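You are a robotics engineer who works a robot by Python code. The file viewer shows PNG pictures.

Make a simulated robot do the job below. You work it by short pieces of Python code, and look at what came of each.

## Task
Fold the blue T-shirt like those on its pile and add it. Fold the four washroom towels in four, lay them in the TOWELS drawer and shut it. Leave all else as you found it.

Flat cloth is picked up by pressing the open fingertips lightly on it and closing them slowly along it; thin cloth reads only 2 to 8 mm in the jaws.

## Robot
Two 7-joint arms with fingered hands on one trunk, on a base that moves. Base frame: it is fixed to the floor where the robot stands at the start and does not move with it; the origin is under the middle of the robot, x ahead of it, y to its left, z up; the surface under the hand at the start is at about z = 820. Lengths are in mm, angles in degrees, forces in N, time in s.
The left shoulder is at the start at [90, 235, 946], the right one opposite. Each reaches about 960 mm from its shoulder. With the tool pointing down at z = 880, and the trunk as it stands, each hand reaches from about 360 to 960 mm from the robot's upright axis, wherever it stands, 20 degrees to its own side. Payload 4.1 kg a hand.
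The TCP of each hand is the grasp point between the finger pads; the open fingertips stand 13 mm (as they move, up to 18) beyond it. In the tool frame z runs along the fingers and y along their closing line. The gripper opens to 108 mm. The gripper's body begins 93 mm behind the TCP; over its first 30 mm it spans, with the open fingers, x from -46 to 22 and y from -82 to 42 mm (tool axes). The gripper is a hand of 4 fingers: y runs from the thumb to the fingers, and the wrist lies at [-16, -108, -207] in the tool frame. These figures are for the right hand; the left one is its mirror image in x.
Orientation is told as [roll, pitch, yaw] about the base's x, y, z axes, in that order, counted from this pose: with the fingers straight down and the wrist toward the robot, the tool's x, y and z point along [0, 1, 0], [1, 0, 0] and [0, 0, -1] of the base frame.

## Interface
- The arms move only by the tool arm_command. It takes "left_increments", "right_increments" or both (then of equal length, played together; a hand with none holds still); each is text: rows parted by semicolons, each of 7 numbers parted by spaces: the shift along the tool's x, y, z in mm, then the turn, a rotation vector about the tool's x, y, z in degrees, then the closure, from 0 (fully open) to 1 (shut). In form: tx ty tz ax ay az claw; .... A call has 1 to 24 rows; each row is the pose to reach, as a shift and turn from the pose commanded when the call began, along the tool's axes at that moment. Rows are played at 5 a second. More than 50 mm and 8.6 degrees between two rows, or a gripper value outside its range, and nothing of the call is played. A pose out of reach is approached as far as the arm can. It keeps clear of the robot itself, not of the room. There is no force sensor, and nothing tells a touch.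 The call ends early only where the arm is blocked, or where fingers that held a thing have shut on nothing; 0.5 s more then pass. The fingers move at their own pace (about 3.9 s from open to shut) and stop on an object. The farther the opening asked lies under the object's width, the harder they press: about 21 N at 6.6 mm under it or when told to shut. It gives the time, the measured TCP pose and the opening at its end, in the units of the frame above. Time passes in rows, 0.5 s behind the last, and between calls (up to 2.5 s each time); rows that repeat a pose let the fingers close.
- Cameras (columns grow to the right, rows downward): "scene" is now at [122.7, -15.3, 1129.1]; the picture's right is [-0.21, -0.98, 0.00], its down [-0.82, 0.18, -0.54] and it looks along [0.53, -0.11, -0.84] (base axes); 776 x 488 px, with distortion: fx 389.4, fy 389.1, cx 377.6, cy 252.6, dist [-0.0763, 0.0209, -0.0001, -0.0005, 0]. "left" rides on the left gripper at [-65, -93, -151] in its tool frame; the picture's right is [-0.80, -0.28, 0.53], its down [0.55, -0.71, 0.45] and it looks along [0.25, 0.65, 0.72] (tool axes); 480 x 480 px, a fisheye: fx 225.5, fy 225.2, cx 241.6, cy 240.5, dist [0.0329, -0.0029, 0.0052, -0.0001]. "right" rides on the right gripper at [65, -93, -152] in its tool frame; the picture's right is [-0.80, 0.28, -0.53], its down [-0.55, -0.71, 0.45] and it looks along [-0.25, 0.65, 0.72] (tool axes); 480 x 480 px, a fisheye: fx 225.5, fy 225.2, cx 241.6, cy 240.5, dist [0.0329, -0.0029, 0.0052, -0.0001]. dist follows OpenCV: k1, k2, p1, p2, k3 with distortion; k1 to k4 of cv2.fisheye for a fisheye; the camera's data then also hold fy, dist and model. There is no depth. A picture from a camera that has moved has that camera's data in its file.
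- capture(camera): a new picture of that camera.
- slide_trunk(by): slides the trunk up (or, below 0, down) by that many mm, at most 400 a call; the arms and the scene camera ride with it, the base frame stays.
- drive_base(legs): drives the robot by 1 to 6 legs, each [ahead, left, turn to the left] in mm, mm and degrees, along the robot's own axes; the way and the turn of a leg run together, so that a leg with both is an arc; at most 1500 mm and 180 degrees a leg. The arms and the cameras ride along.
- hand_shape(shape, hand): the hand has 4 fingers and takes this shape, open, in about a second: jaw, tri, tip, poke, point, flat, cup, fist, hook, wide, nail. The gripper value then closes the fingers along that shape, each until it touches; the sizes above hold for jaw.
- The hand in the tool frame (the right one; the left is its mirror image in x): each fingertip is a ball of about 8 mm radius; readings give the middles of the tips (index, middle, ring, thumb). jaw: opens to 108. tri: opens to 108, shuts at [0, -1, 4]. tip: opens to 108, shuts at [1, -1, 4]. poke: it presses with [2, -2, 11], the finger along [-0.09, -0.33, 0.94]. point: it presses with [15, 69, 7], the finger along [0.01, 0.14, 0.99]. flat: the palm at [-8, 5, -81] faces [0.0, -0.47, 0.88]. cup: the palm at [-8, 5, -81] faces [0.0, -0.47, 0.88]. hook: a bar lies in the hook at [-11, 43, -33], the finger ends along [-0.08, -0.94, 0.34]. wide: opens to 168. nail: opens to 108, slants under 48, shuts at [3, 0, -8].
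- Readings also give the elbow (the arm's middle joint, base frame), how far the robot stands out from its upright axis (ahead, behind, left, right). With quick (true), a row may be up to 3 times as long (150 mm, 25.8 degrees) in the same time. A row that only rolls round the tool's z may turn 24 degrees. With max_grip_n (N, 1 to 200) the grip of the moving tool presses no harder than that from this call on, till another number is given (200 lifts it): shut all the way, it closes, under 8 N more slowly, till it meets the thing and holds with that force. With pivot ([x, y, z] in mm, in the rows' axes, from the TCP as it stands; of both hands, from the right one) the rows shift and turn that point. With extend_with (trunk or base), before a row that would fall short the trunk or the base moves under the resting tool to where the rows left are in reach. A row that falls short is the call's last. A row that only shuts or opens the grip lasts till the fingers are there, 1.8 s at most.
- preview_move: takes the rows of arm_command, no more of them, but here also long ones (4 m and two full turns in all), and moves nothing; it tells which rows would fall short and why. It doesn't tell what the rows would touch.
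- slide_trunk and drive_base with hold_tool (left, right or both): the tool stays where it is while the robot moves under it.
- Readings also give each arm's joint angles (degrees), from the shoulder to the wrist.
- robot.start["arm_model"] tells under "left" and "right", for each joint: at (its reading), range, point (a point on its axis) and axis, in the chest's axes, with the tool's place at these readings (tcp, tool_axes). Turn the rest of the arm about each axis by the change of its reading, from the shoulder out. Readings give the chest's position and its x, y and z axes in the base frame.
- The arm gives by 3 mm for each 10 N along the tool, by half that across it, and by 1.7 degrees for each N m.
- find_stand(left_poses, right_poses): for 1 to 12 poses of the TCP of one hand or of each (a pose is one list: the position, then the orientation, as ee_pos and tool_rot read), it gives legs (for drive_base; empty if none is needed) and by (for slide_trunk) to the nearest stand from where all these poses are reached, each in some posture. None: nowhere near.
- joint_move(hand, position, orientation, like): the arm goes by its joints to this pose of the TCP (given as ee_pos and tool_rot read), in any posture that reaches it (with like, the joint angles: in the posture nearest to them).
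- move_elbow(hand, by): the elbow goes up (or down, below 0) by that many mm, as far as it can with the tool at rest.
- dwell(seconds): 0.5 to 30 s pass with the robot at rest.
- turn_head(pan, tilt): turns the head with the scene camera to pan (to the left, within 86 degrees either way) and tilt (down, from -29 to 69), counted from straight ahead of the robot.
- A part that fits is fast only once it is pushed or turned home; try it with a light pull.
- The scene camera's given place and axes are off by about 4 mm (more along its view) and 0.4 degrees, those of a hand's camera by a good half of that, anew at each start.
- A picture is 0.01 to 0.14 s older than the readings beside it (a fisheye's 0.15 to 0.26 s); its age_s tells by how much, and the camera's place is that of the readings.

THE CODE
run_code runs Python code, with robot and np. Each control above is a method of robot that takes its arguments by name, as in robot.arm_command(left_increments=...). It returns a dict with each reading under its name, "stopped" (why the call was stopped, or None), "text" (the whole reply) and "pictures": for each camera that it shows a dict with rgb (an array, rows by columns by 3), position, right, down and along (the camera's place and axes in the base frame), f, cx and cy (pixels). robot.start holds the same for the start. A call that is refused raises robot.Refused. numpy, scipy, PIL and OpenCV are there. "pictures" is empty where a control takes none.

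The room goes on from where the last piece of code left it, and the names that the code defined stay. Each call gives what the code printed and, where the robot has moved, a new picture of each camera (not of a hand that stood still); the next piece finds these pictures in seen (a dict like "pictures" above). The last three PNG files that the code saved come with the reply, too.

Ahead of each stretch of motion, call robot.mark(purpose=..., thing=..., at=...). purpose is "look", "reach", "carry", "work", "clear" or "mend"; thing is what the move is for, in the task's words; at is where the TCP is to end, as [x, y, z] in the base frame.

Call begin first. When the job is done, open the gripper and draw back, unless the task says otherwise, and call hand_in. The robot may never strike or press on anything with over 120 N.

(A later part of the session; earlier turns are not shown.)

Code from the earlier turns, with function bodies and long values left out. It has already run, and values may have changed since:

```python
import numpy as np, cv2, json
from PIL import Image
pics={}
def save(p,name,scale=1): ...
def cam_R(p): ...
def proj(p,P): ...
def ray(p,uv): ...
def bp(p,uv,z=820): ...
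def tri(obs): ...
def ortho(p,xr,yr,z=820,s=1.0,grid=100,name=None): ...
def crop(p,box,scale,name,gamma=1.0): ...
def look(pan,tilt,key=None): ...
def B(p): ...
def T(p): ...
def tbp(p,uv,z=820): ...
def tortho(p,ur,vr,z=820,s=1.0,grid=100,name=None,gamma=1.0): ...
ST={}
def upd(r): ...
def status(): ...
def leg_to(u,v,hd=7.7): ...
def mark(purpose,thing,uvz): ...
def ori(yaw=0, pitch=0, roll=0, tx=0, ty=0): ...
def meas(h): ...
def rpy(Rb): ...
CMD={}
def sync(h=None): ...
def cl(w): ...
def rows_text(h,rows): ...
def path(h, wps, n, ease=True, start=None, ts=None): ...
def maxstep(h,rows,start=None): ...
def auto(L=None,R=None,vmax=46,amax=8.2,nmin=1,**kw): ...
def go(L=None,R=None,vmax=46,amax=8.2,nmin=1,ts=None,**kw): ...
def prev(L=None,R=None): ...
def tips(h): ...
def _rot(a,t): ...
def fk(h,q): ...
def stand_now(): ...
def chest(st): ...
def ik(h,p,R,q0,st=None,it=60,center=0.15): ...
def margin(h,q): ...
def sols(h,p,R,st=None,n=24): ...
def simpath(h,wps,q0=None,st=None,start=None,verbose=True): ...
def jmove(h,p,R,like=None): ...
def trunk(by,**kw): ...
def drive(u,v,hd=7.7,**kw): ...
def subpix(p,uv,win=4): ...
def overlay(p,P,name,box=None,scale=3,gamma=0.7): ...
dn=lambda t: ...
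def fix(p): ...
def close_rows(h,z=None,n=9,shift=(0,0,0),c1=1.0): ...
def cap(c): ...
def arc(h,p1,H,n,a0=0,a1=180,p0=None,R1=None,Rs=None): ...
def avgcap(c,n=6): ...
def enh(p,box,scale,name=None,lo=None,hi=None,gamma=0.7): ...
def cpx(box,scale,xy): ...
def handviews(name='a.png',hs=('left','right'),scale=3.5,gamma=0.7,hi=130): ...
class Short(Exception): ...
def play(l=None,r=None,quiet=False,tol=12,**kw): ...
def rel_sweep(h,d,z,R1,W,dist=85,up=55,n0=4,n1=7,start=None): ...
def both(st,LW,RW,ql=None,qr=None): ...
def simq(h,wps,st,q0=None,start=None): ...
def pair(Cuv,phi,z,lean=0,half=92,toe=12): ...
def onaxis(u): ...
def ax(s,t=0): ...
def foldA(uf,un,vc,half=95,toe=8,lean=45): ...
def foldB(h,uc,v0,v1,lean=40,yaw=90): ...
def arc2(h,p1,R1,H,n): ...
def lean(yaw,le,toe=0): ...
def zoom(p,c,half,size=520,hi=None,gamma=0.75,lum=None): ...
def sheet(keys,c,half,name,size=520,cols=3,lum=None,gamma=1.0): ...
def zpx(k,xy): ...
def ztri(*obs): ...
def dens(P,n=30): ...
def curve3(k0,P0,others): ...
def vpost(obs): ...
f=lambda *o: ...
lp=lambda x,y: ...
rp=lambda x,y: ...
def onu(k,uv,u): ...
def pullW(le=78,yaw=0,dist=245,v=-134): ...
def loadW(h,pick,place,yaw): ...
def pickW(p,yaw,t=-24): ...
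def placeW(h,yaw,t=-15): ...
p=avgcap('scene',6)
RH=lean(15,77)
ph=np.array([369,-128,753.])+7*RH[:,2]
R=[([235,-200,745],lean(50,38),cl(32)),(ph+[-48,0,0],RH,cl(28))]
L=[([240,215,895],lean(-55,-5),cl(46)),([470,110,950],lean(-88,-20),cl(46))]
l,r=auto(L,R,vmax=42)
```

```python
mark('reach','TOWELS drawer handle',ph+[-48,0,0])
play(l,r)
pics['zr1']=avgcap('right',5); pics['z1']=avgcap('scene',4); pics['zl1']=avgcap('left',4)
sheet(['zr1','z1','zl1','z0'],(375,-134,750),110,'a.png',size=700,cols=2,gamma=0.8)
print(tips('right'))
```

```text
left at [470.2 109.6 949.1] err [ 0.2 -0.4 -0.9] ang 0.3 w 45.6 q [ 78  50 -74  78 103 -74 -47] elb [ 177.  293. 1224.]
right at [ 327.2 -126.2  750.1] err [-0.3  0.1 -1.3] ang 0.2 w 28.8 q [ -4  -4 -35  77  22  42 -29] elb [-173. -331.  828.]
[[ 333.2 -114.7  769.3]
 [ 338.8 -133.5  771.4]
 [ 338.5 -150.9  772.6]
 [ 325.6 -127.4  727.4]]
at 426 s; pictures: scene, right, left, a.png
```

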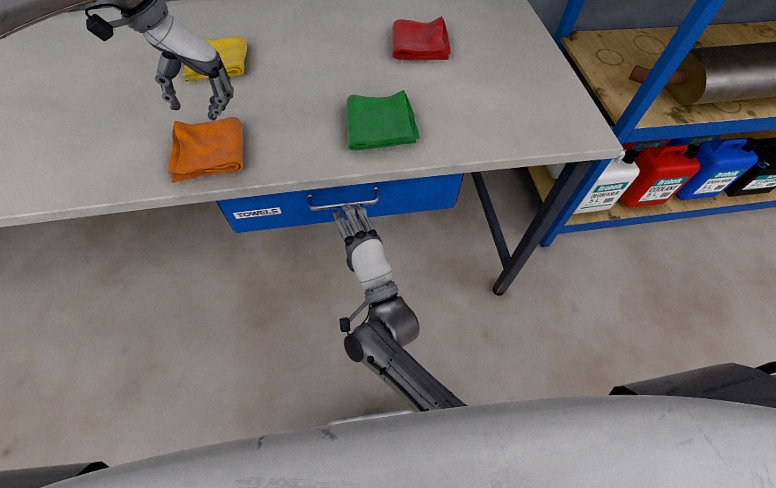

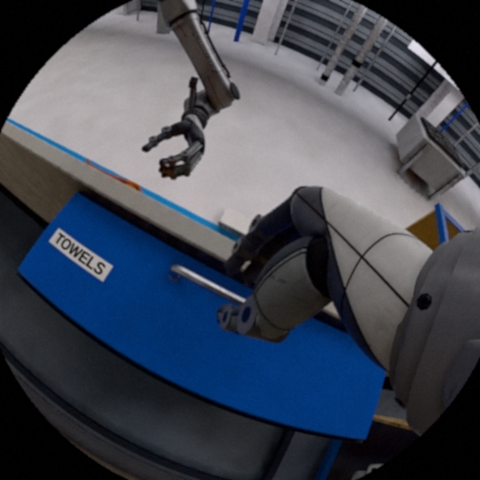

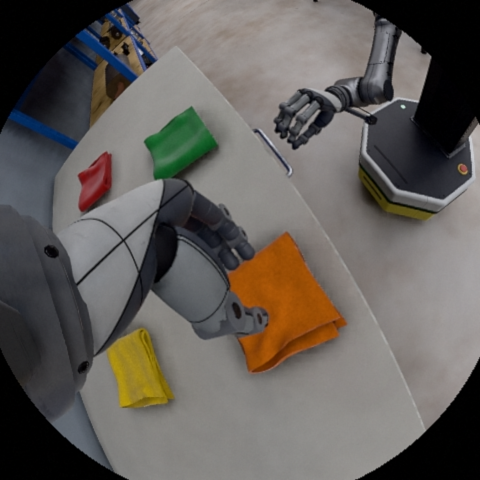

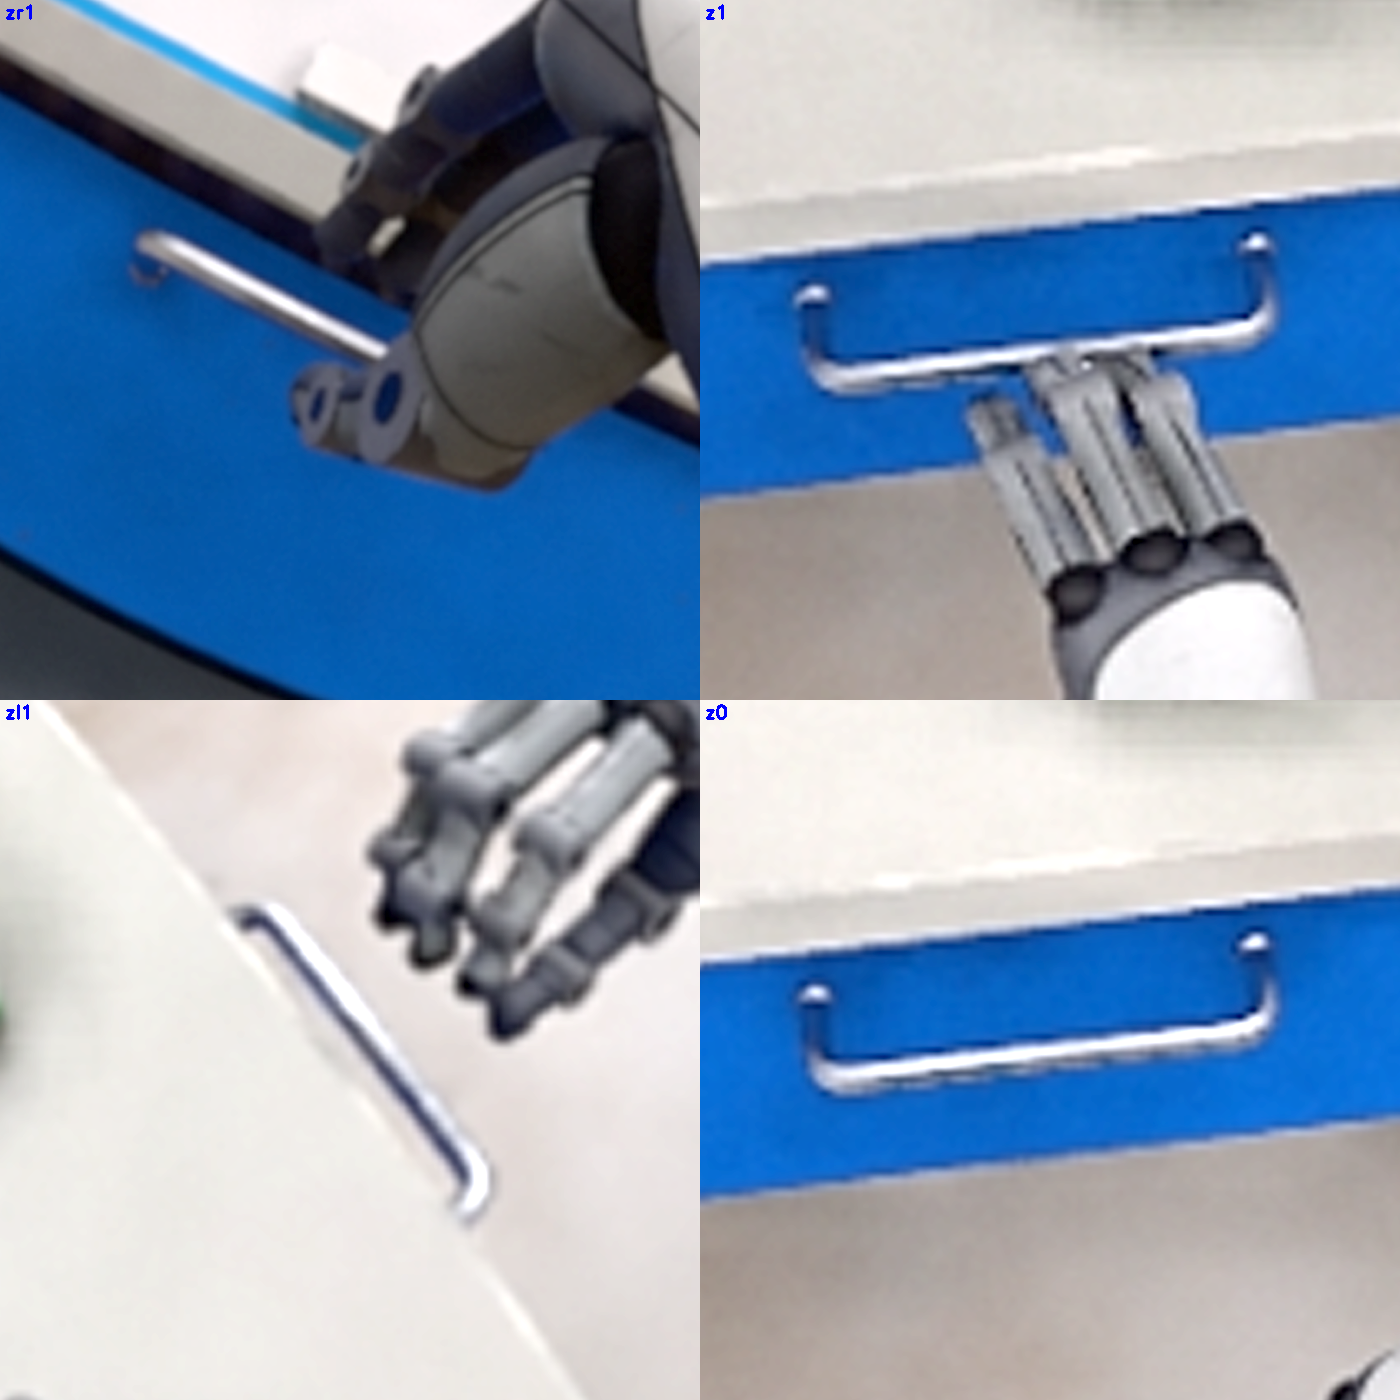

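```python
def line_uz(obs):
    A=[];b=[]
    for k,xy in obs:
        p=pics[k]; d=T(ray(p,zpx(k,xy))[0])[[0,2]]; o=T(p['position'])[[0,2]]; n=np.array([-d[1],d[0]])/np.linalg.norm(d); A.append(n); b.append(n@o)
    x=np.linalg.lstsq(np.array(A),np.array(b),rcond=None); return x[0].round(1),(np.array(A)@x[0]-b).round(1)
print('bar',line_uz([('zr1',(270,300)),('z0',(1045,1052)),('zl1',(372,1040))]),line_uz([('zr1',(270,300)),('zl1',(372,1040))]))
print('mountL',ztri(('zr1',(148,268)),('z0',(815,998))))
print('table lower edge',line_uz([('zr1',(180,152)),('z0',(1045,928))]),'upper',line_uz([('zr1',(205,95)),('z0',(1045,868))]))
print('face top',onu('zr1',zpx('zr1',(170,182)),400))
```

```text
bar (array([369.9, 752.9]), array([ 1.4, -1.9,  1.8])) (array([367.8, 751. ]), array([-0.,  0.]))
mountL (array([405., -62., 750.]), array([0.4, 0.4]))
table lower edge (array([391. , 789.1]), array([-0., -0.])) upper (array([392.5, 814.3]), array([0., 0.]))
face top [400. -53. 781.]
at 426 s; pictures: none, as the robot has not moved
```

```python
ph=np.array([376.5,-126,751.])
mark('reach','TOWELS drawer handle',ph)
r=path('right',[(ph,RH,cl(28))],4)
r+= [(ph,RH,c) for c in np.linspace(cl(28),1,7)[1:]]+[(ph,RH,1.0)]
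play(None,r)
print(tips('right'),ST['right_fingertips'])
pics['zr2']=avgcap('right',3); pics['zl2']=avgcap('left',3)
sheet(['zr2','zl2'],(375,-134,750),90,'a.png',size=700,cols=2,gamma=0.7)
```

```text
right at [ 376.8 -125.5  748.5] err [ 0.3  0.5 -2.5] ang 0.2 w 5.6 q [  5  -2 -37  72  33  44 -33] elb [-117. -344.  830.]
[[ 380.  -117.3  753.9]
 [ 381.3 -134.7  753.6]
 [ 384.6 -152.   753.8]
 [ 376.  -123.9  743. ]] [[7.1, 6.4, 3.9], [-10.0, 5.4, 0.8], [-27.6, 5.4, -0.5], [1.7, -5.4, 0.9]]
at 430 s; pictures: scene, right, a.png
```

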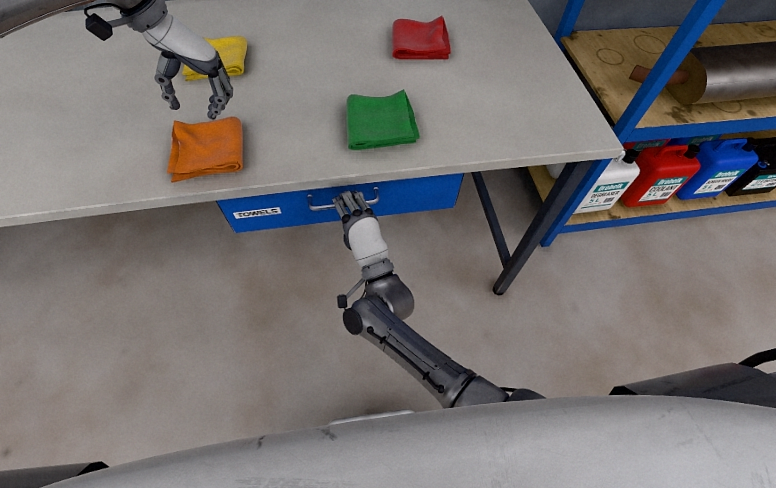

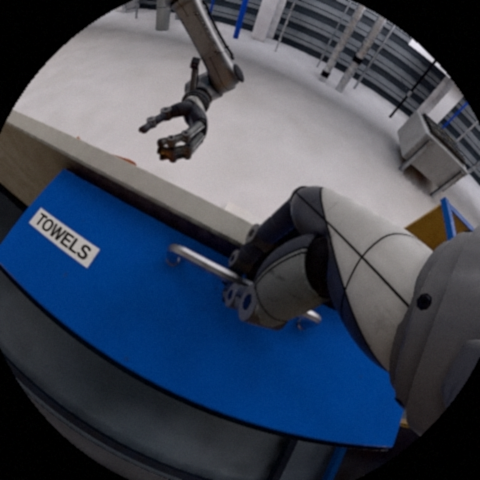

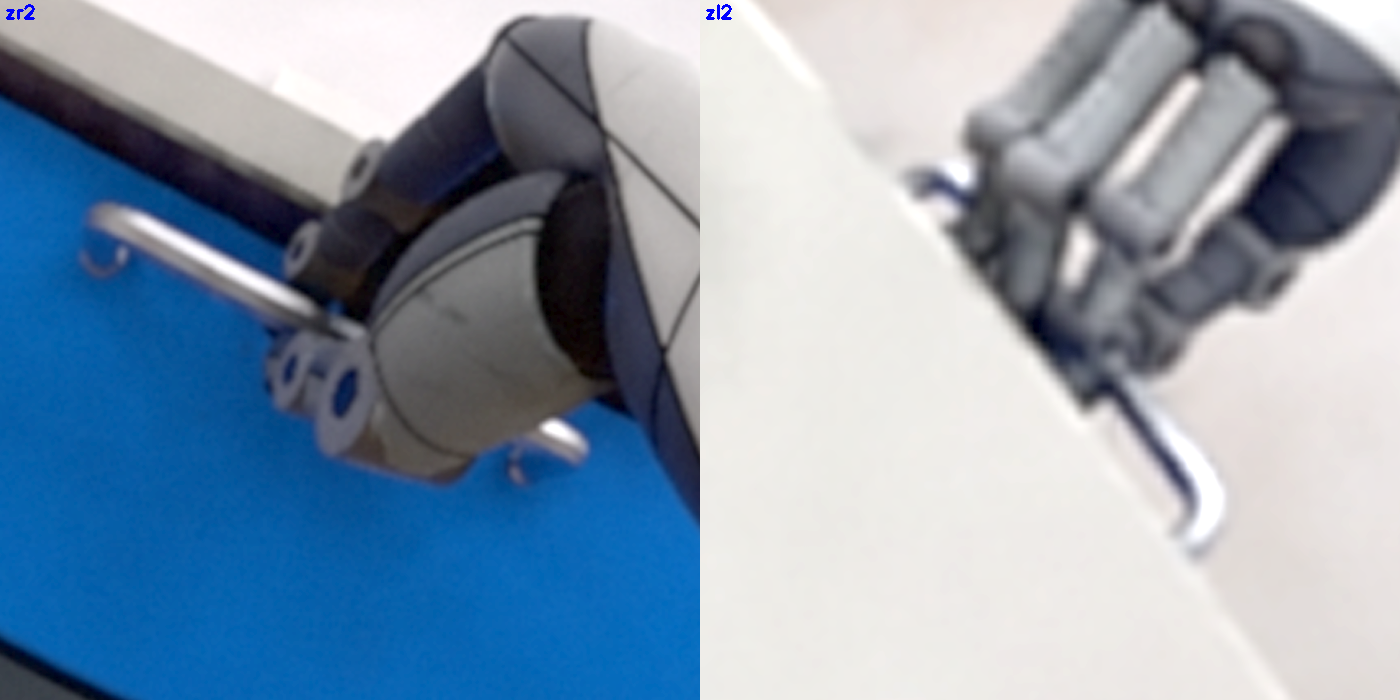

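```python
p0=np.array([376.5,-126,749.5]); ds=[3,8,15,26,42,62,85,108,131,154,177,198,214,226,233,237]
mark('work','TOWELS drawer',p0+[-237,0,0])
play(None,[(p0+[-d,0,0],RH,1.0) for d in ds])
print(ST['right_fingertips'])
p=avgcap('scene',5); pics['z3']=p; pics['zl3']=avgcap('left',4); pics['zr3']=avgcap('right',3)
enh(p,(170,150,520,400),4,name='a.png',hi=200,gamma=0.7);
```

```text
right at [ 145.6 -125.8  748. ] err [ 6.1  0.2 -1.5] ang 0.3 w 1.6 q [-24   5 -49  93  22  50 -38] elb [-315. -375.  850.]
[[5.8, 8.6, 4.0], [-10.3, 4.2, 1.8], [-27.6, 3.0, -0.1], [1.9, -4.8, 1.9]]
at 434 s; pictures: scene, right, a.png
```

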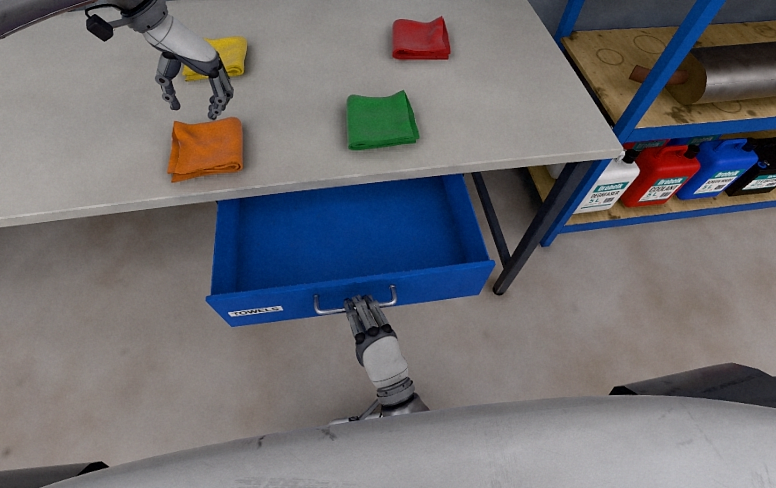

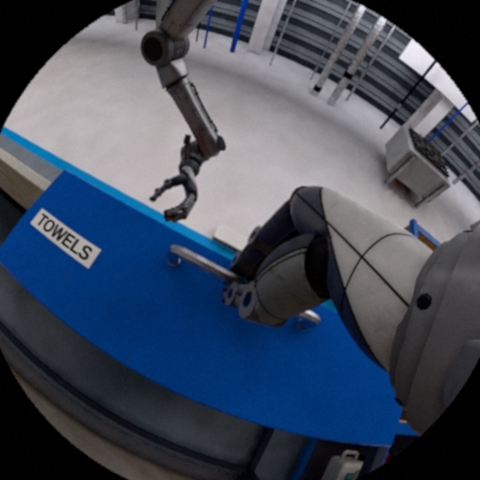

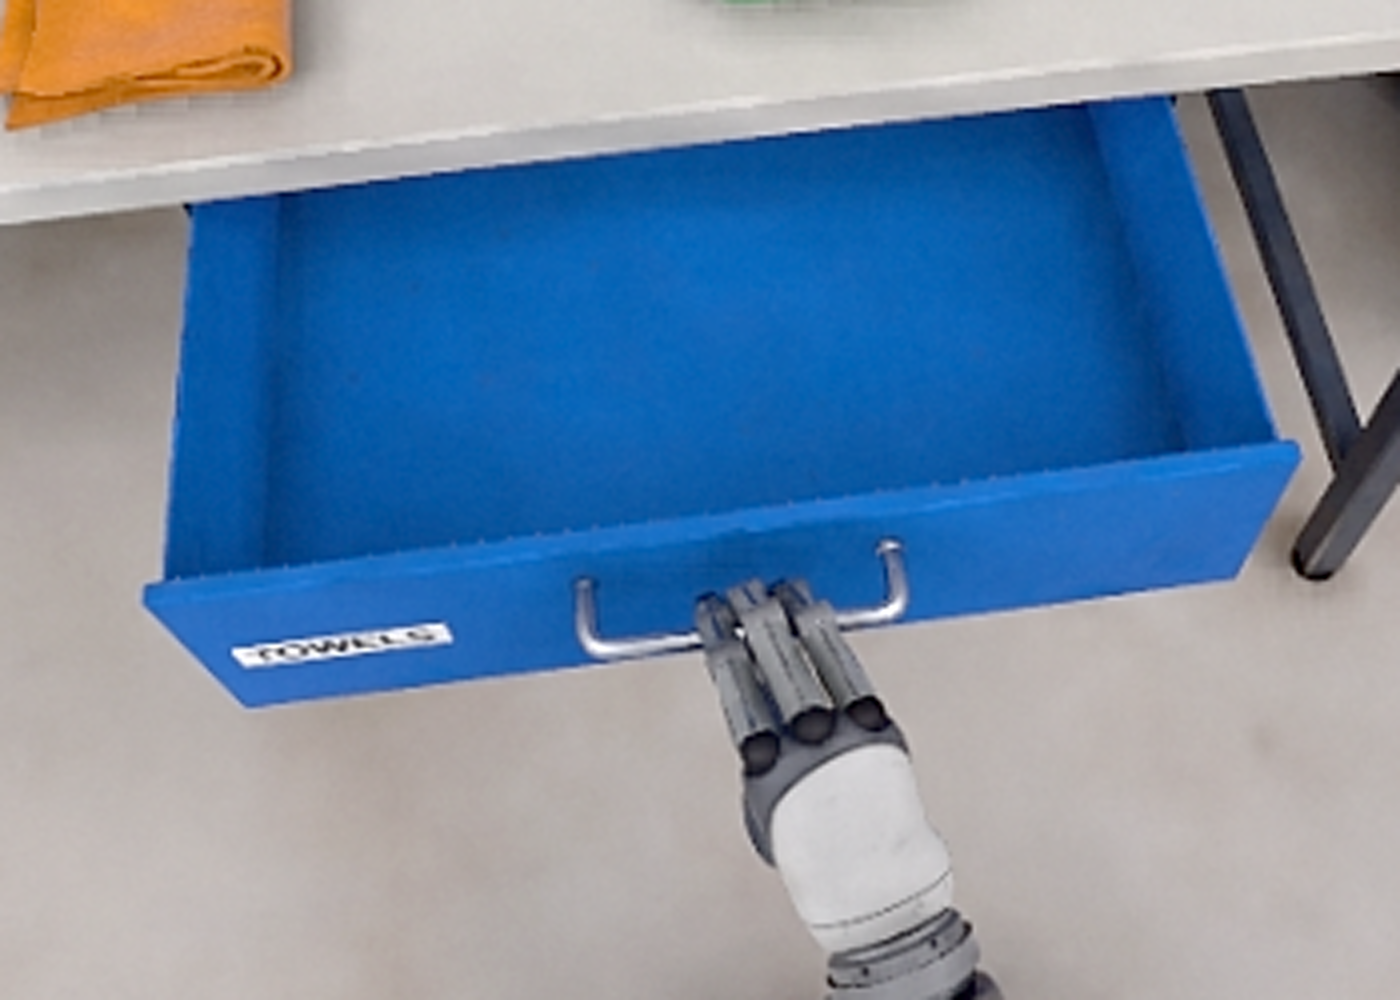

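```python
P=pics['z3']; cp=lambda x,y:(170+(x+.5)/4-.5,150+(y+.5)/4-.5)
def onv(k,uv,v):
    p=pics[k]; o=T(p['position']); d=T(ray(p,uv)[0]); return (o+d*(v-o[1])/d[1]).round(0)
print('face top corners',[tbp(P,cp(*q),781)[0] for q in [(143,602),(147,586),(1300,458),(1296,441)]])
print('face bottom',[tbp(P,cp(*q),650)[0] for q in [(246,707),(1235,578)]])
print('side tops',[tbp(P,cp(*q),775)[0] for q in [(192,205),(163,578),(1172,100),(1280,438)]])
for z in (655,660,670): print('floor',z,[tbp(P,cp(*q),z)[0] for q in [(277,200),(266,560),(1090,110),(1185,445)]])
print('table edge',tbp(P,cp(700,108),820))
enh(pics['zl3'],(200,60,480,330),4,name='a.png',hi=200);
```

```text
face top corners [array([178., 125., 781.]), array([185., 124., 781.]), array([ 179., -393.,  781.]), array([ 188., -393.,  781.])]
face bottom [array([176., 124., 650.]), array([ 178., -391.,  650.])]
side tops [array([400., 122., 775.]), array([191., 119., 775.]), array([ 400., -388.,  775.]), array([ 194., -389.,  775.])]
floor 655 [array([496., 121., 655.]), array([255., 115., 655.]), array([ 498., -381.,  655.]), array([ 257., -382.,  655.])]
floor 660 [array([492., 119., 660.]), array([252., 114., 660.]), array([ 494., -380.,  660.]), array([ 255., -381.,  660.])]
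floor 670 [array([484., 116., 670.]), array([247., 110., 670.]), array([ 486., -377.,  670.]), array([ 250., -378.,  670.])]
table edge [[ 388. -141.  820.]]
at 434 s; pictures: a.png
```

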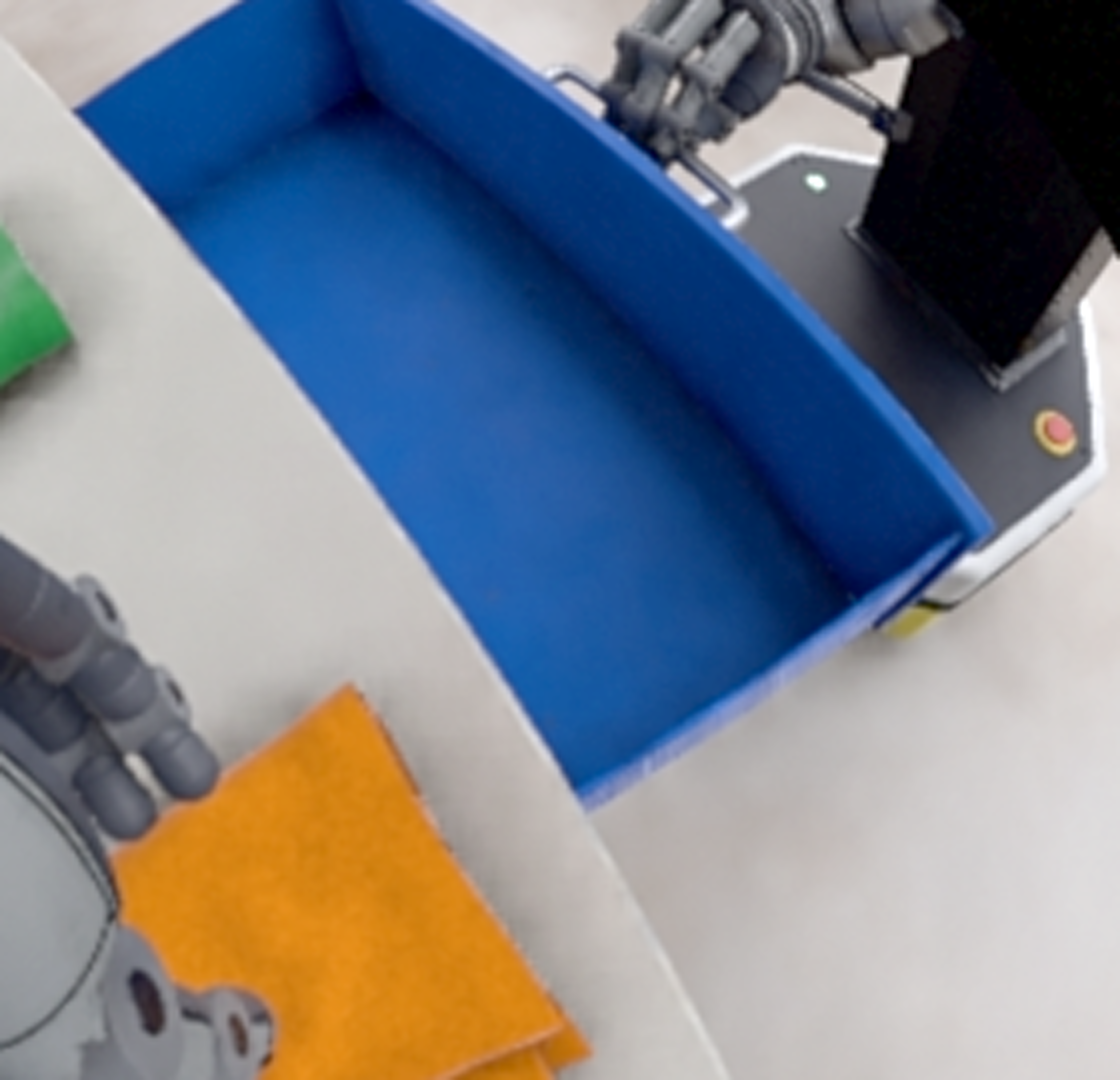

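```python
lp=lambda x,y:(200+(x+.5)/4-.5,60+(y+.5)/4-.5)
print('floor FR',onv('zl3',lp(367,95),-383),onu('zl3',lp(367,95),186),'floor front',onu('zl3',lp(700,410),186),'rim',onu('zl3',lp(700,225),186))
X=tri([(pics['zl3'],lp(998,385)),(pics['zr0'],(51,197))]); print('column FL',T(X[0]).round(0),X[1], 'FR',tbp(pics['zl3'],lp(848,228),X[0][2]))
pa=np.array([145,-126,749.]); RF=lean(83,-20)
R1=[(pa,RH,c) for c in (0.9,0.8,cl(30),cl(30),cl(30))]
R2=path('right',[(pa+[-36,-6,0],RH,cl(30)),([100,-215,800],lean(26,62),cl(36)),([200,-300,905],lean(48,30),cl(42)),([490,-318,950],RF,cl(46))],24,start=R1[-1])
print(maxstep('right',R1+R2))
simpath('right',[w[:2] for w in R2[1::3]],st=stand_now())
rr=prev(None,[w[:2] for w in R2])
```

```text
floor FR [ 188. -383.  645.] [ 186. -389.  640.] floor front [186. -31. 648.] rim [186. -53. 787.]
column FL [-302.  -18.  257.] [6. 6.] FR [[-309. -260.  257.]]
(np.float64(35.05784805001545), np.float64(5.5323529778157985))
   right [ 109. -133.  749.] [-26   9 -54  96  26  53 -42] err 0 marg 30 elb [-330. -403.  858.]
   right [ 100. -209.  795.] [-34  23 -44 124  34  22 -41] err 0 marg 20 elb [-381. -489.  903.]
   right [ 122. -259.  846.] [-35  25 -29 141  31 -13 -28] err 0 marg 3 elb [-381. -507.  910.]
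   right [ 176. -293.  893.] [-13  50 -32 143  14 -27  17] err 0 marg 0 elb [-228. -658.  954.]
   right [ 234. -305.  916.] [ 15  69 -44 140  33 -32  24] err 0 marg 1 elb [ -78. -721. 1067.]
   right [ 304. -312.  933.] [ 47  72 -60 130  65 -39   8] err 0 marg 8 elb [  32. -703. 1157.]
   right [ 387. -316.  945.] [ 65  61 -66 109  89 -55 -15] err 0 marg 23 elb [ 120. -641. 1191.]
   right [ 476. -318.  950.] [ 76  45 -69  78  97 -73 -36] err 0 marg 42 elb [ 193. -538. 1202.]
every row is in reach
right fingertips at the last pose, as now bent (base frame): [[522.0, -243.0, 942.0], [538.0, -246.0, 946.0], [555.0, -246.0, 948.0], [526.0, -255.0, 949.0]]
at 434 s; pictures: scene
```

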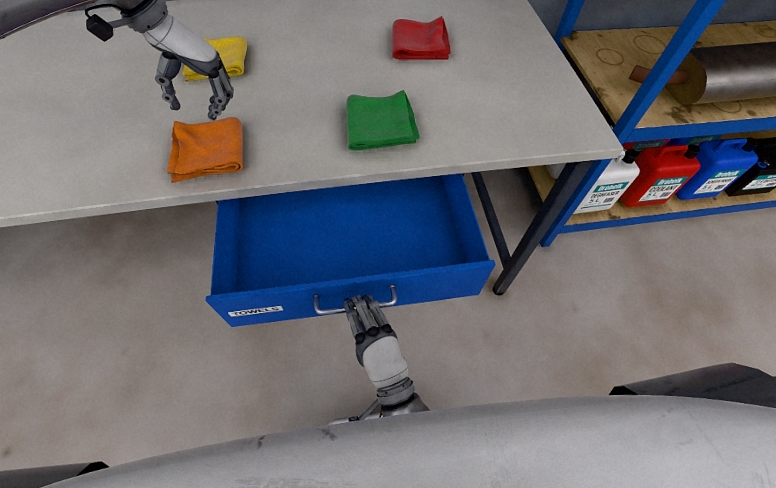

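```python
HP=np.array([(0,-30,10),(0,30,12),(-28,30,10),(-7,-62,-35),(-7,-80,-75),(-20,-85,-120),(65,-112,-150),(85,-93,-150),(-16,-160,-207),(-16,-130,-165),(-70,-108,-207),(40,-108,-207),(9,65,-35),(-28,65,-35),(-45,55,-75),(20,55,-75)],float)
def boxd(P,lo,hi): return np.linalg.norm(np.maximum(0,np.maximum(np.array(lo)-P,P-np.array(hi))),axis=1)
def clear(h,rows,dr=231):
    H=HP*([1,1,1] if h=='right' else [-1,1,1]); f=405-dr
    bx=dict(table=((385,-740,790),(1150,1640,820)),front=((f,-393,650),(f+12,125,783)),sideL=((f,115,650),(400,123,778)),sideR=((f,-391,650),(400,-382,778)),handle=((f-41,-207,747),(f,-61,758)))
    out={k:999 for k in bx}
    for w in rows:
        P=np.array(w[0])+H@w[1].T
        for k,(lo,hi) in bx.items(): out[k]=min(out[k],round(boxd(P,lo,hi).min()))
    return out
R2=path('right',[(pa+[-36,-4,0],RH,cl(30)),([128,-175,850],lean(22,70),cl(36)),([300,-290,925],lean(50,36),cl(42)),([490,-318,950],RF,cl(46))],20,start=R1[-1])
print(maxstep('right',R1+R2),clear('right',R2[2:]))
simpath('right',[w[:2] for w in R2[1::2]],st=stand_now())
rr=prev(None,[w[:2] for w in R2])
```

```text
(np.float64(52.54040882459911), np.float64(7.265464093941781)) {'table': 103, 'front': 49, 'sideL': 264, 'sideR': 130, 'handle': 17}
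   right [ 109. -133.  753.] [-26   9 -53  97  26  51 -42] err 0 marg 30 elb [-332. -405.  859.]
   right [ 125. -169.  841.] [-32  15 -47 123  32  25 -46] err 0 marg 21 elb [-369. -440.  882.]
   right [ 162. -210.  880.] [-31  14 -33 137  31  -7 -36] err 0 marg 7 elb [-359. -440.  877.]
   right [ 226. -256.  907.] [-15  24 -22 140  32 -30 -14] err 0 marg 4 elb [-249. -518.  861.]
   right [ 291. -287.  923.] [  3  41 -20 134  48 -38  -5] err 0 marg 7 elb [-121. -621.  918.]
   right [ 340. -299.  933.] [ 20  51 -26 126  62 -46  -6] err 0 marg 14 elb [ -26. -654.  986.]
   right [ 386. -308.  940.] [ 37  53 -34 115  74 -56 -13] err 0 marg 23 elb [  53. -647. 1046.]
   right [ 429. -314.  946.] [ 52  51 -42 101  82 -67 -22] err 0 marg 36 elb [ 119. -613. 1097.]
   right [ 468. -317.  949.] [ 65  45 -52  84  87 -77 -32] err 0 marg 38 elb [ 174. -558. 1145.]
   right [ 490. -318.  950.] [ 73  40 -60  72  91 -81 -39] err 0 marg 34 elb [ 200. -515. 1174.]
every row is in reach
right fingertips at the last pose, as now bent (base frame): [[522.0, -243.0, 942.0], [538.0, -246.0, 946.0], [555.0, -246.0, 948.0], [526.0, -255.0, 949.0]]
at 434 s; pictures: scene
```

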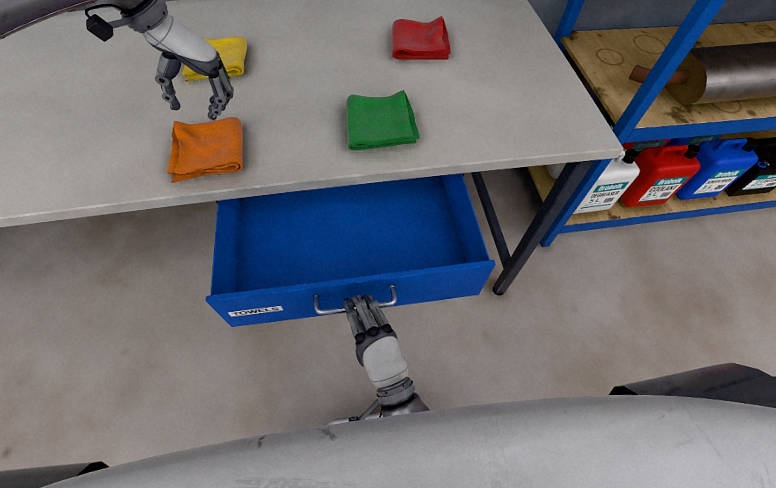

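```python
R2=path('right',[(pa+[-42,-4,0],RH,cl(30)),([120,-175,845],lean(22,70),cl(36)),([300,-290,920],lean(50,38),cl(42)),([490,-318,950],RF,cl(46))],24,start=R1[-1])
print(maxstep('right',R1+R2),clear('right',R2[3:]))
mark('clear','TOWELS drawer handle',[490,-318,950])
play(None,R1+R2)
mark('reach','yellow and red towels',[790,-318,950])
r=drive(60,-134); print(r['stopped']); status()
p=avgcap('scene',5); pics['z4']=p; tortho(p,(400,1000),(-520,290),z=835,s=1.5,grid=50,name='b.png',gamma=0.8)
pics['zl4'],pics['zr4']=avgcap('left',4),avgcap('right',4)
```

```text
(np.float64(44.30709625680744), np.float64(5.9857102195725105)) {'table': 99, 'front': 62, 'sideL': 274, 'sideR': 124, 'handle': 29}
right at [ 490.7 -317.5  948.8] err [ 0.7  0.5 -1.2] ang 0.2 w 45.6 q [ 69  38 -51  74  84 -87 -39] elb [ 195. -511. 1145.]
None
left uvz [775.5 112.2 950.4] rot [0.0, 20.1, -80.3] w 45.6 q [ 78.  51. -74.  79. 103. -73. -47.] elb [ 481.  299. 1225.]
right uvz [ 795.6 -314.5  949.4] rot [0.0, 19.9, 90.8] w 45.6 q [ 68.  38. -50.  74.  84. -87. -38.] elb [ 500. -509. 1144.]
base uv [  57. -135.] hd 7.8 chest z 1208.8 t 444.3 stopped None
at 444 s; pictures: scene, right, left, b.png
```

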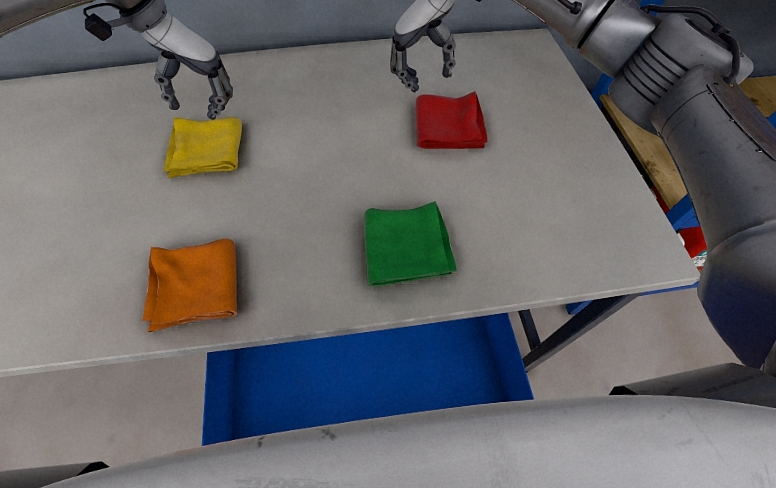

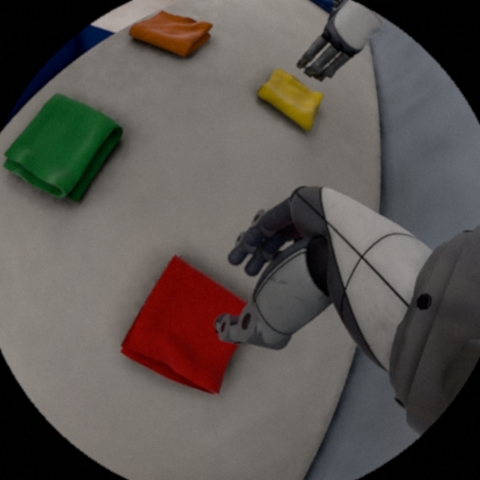

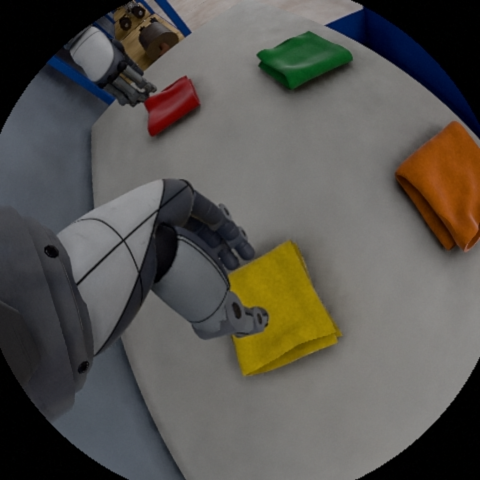

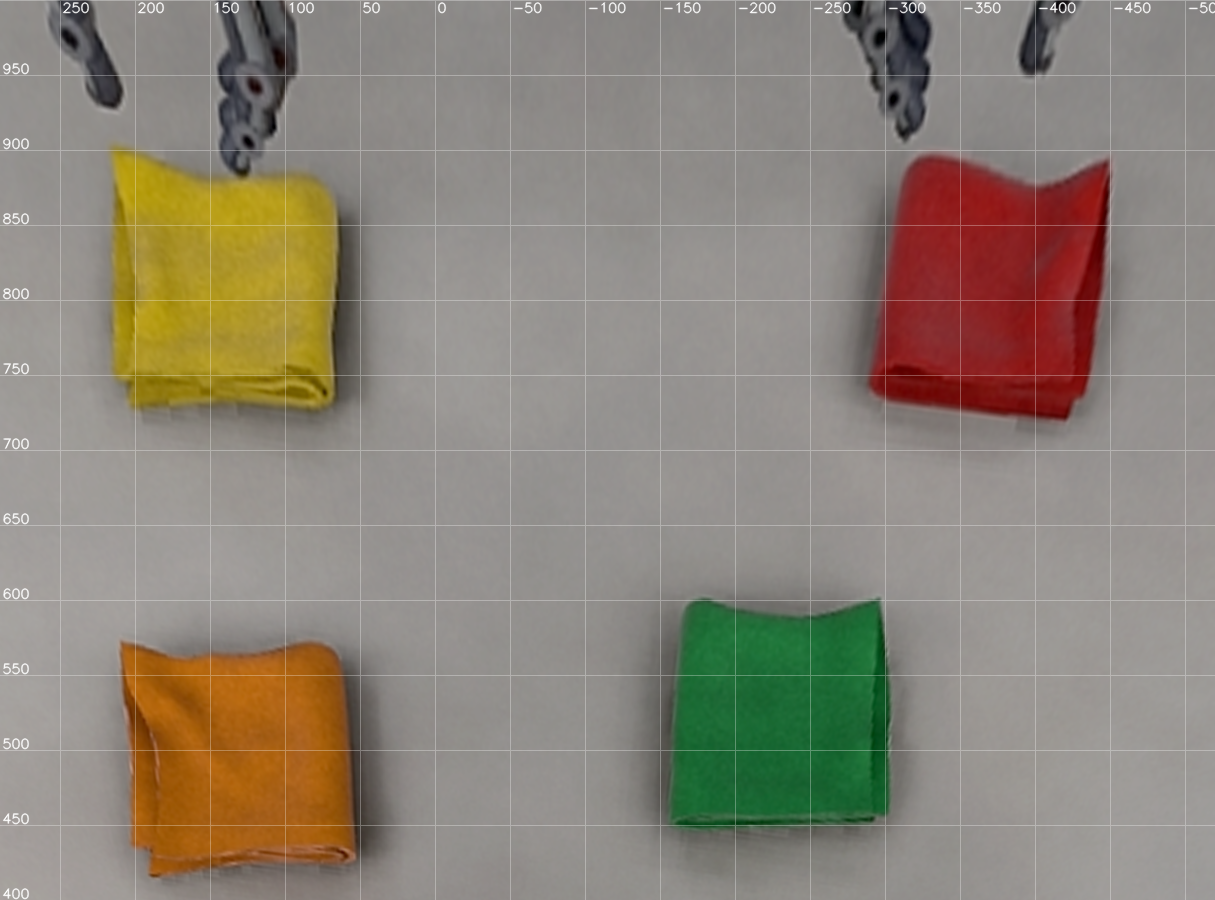

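```python
RL=lean(-91,-24); RR=lean(82,-24); W=cl(48)
pl=np.array([800,85,846.]); pr=np.array([804,-317,846.])
L=[(pl+[0,-2,40],RL,W),(pl,RL,W)]; R=[(pr+[0,2,40],RR,W),(pr,RR,W)]
s=simq('left',[w[:2] for w in L],stand_now()),simq('right',[w[:2] for w in R],stand_now()); print(s); assert max(s[0][0],s[1][0])<3
mark('reach','yellow and red towels',pr)
go(L,R,vmax=30)
print(tips('left'),tips('right'))
a=enh(avgcap('left',3),(160,170,380,400),3,hi=200); b=enh(avgcap('right',3),(100,170,320,400),3,hi=200)
Image.fromarray(np.hstack([a,b])).save('a.png')
p=avgcap('scene',4); enh(p,(140,70,520,200),4,name='b.png',hi=200);
```

```text
((0, 36), (0, 35))
left at [801.   84.8 845. ] err [ 1.  -0.2 -1. ] ang 0.3 w 47.2 q [ 74  38 -78  65  97 -70 -53] elb [ 507.  234. 1166.]
right at [ 804.7 -316.7  845.1] err [ 0.7  0.3 -0.9] ang 0.2 w 47.6 q [ 64  31 -55  64  77 -81 -43] elb [ 500. -475. 1101.]
[[792.4  57.9 828.8]
 [811.2  57.9 828.1]
 [828.9  55.6 830.8]
 [804.4 115.  854.8]] [[ 799.1 -288.8  829. ]
 [ 818.1 -292.3  829.2]
 [ 837.1 -290.8  832.4]
 [ 803.4 -347.9  855.8]]
at 446 s; pictures: scene, right, left, a.png, b.png
```

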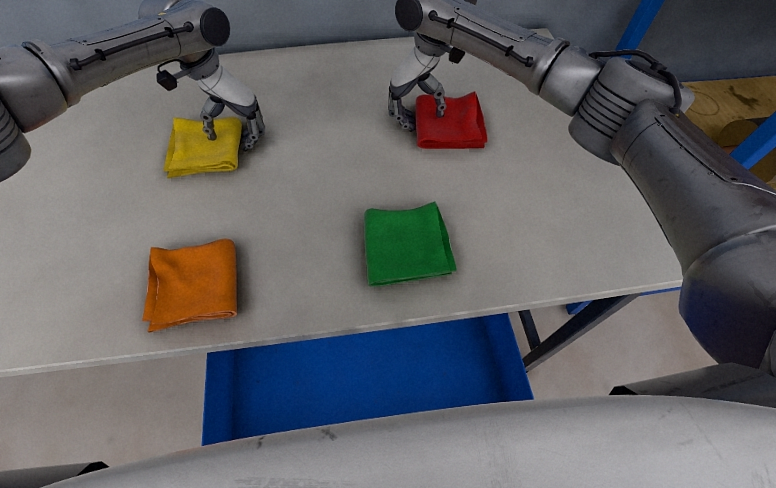

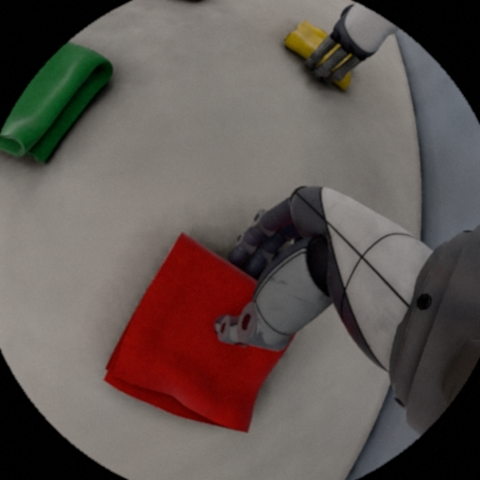

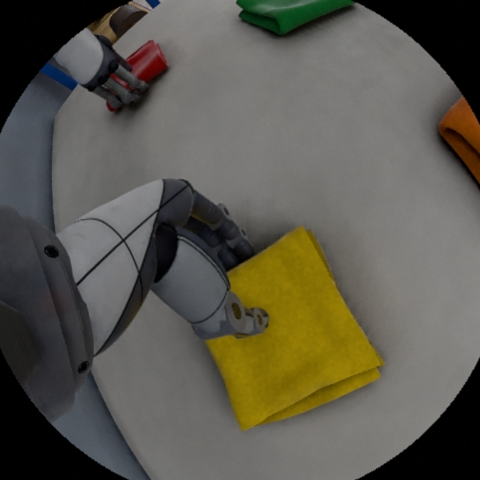

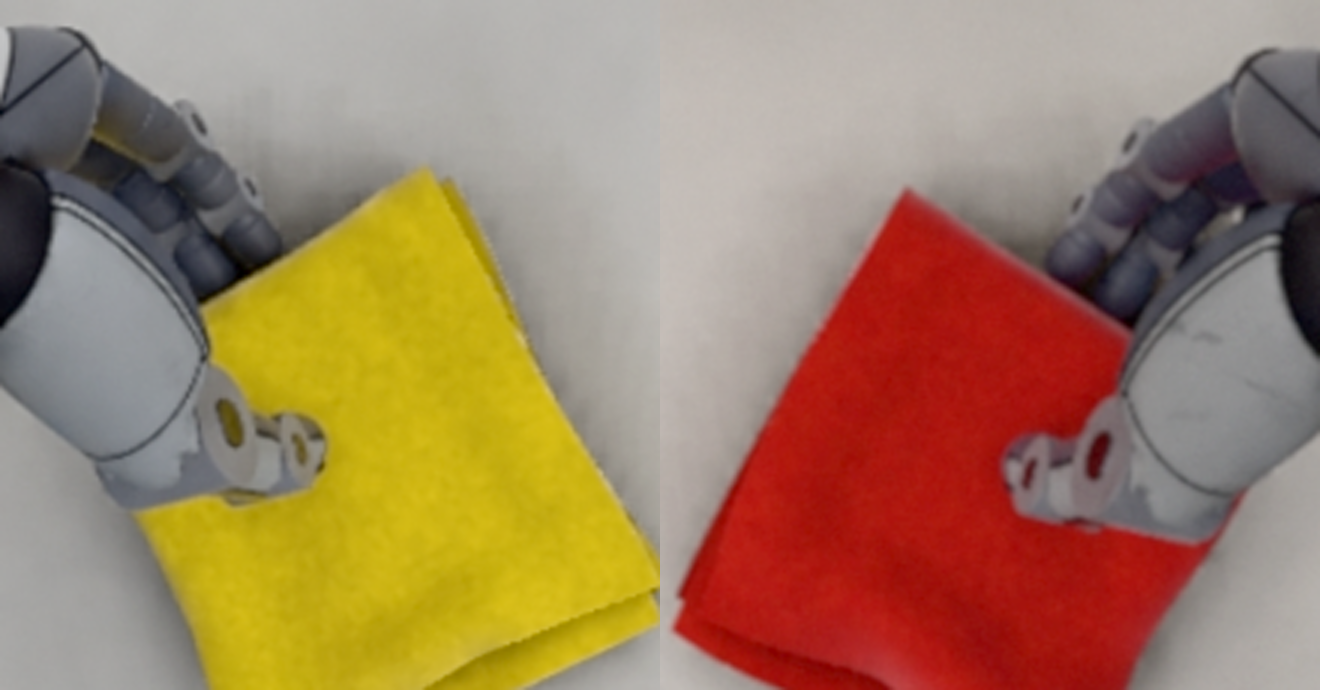

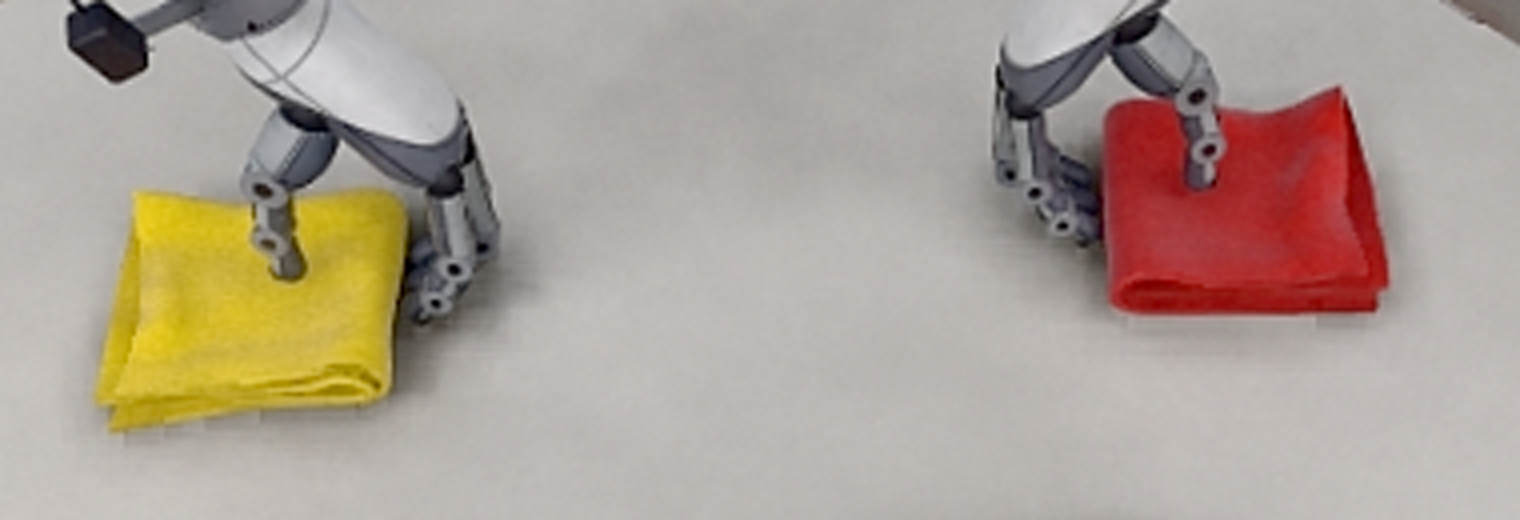

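```python
def pinch_fold(h,yaw,t0=24,t1=18,w0=48,n=14,wend=17,zt=828.3):
    p0=CMD[h][0].copy(); d=-np.array([np.cos(np.radians(yaw)),np.sin(np.radians(yaw)),0]); out=[]
    th=lambda w,t:(w/2+8)*np.cos(np.radians(t))
    for i in range(1,n+1):
        w=w0*(1-min(1,i/(n-1))); t=t0+(t1-t0)*min(1,i/5); we=max(w,wend)
        p=p0+d*(th(w0,t0)-th(we,t)+3*min(1,i/9)); p[2]=zt+4*np.cos(np.radians(t))+(we/2+8)*np.sin(np.radians(t))
        out.append((p,lean(yaw,-t),cl(w)))
    return out
l=pinch_fold('left',-91); r=pinch_fold('right',82); print(l[-1][0],r[-1][0])
mark('work','yellow and red towels',r[-1][0])
play(l,r)
print(ST['left_fingertips'],ST['right_fingertips'])
a=enh(avgcap('left',3),(160,170,380,400),3,hi=200); b=enh(avgcap('right',3),(100,170,320,400),3,hi=200)
Image.fromarray(np.hstack([a,b])).save('a.png')
p=avgcap('scene',4); enh(p,(140,70,520,200),4,name='b.png',hi=200);
```

```text
[800.28868064 101.53850285 837.20300647] [ 801.69793466 -333.38004604  837.20300647]
left at [800.8 100.5 838.3] err [ 0.5 -1.   1.1] ang 0.1 w 10.4 q [ 71  40 -74  63 101 -69 -60] elb [ 499.  250. 1155.]
right at [ 802.9 -333.3  838.3] err [1.2 0.1 1.1] ang 0.3 w 9.6 q [ 62  34 -52  65  80 -78 -47] elb [ 489. -498. 1091.]
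[[-7.7, 14.1, 3.9], [8.7, 13.8, 4.3], [28.2, 9.5, 0.7], [-1.4, -7.4, 2.2]] [[9.3, 12.3, 4.3], [-10.0, 12.8, 4.1], [-28.4, 10.3, 1.3], [1.5, -9.2, 1.9]]
at 449 s; pictures: scene, right, left, a.png, b.png
```

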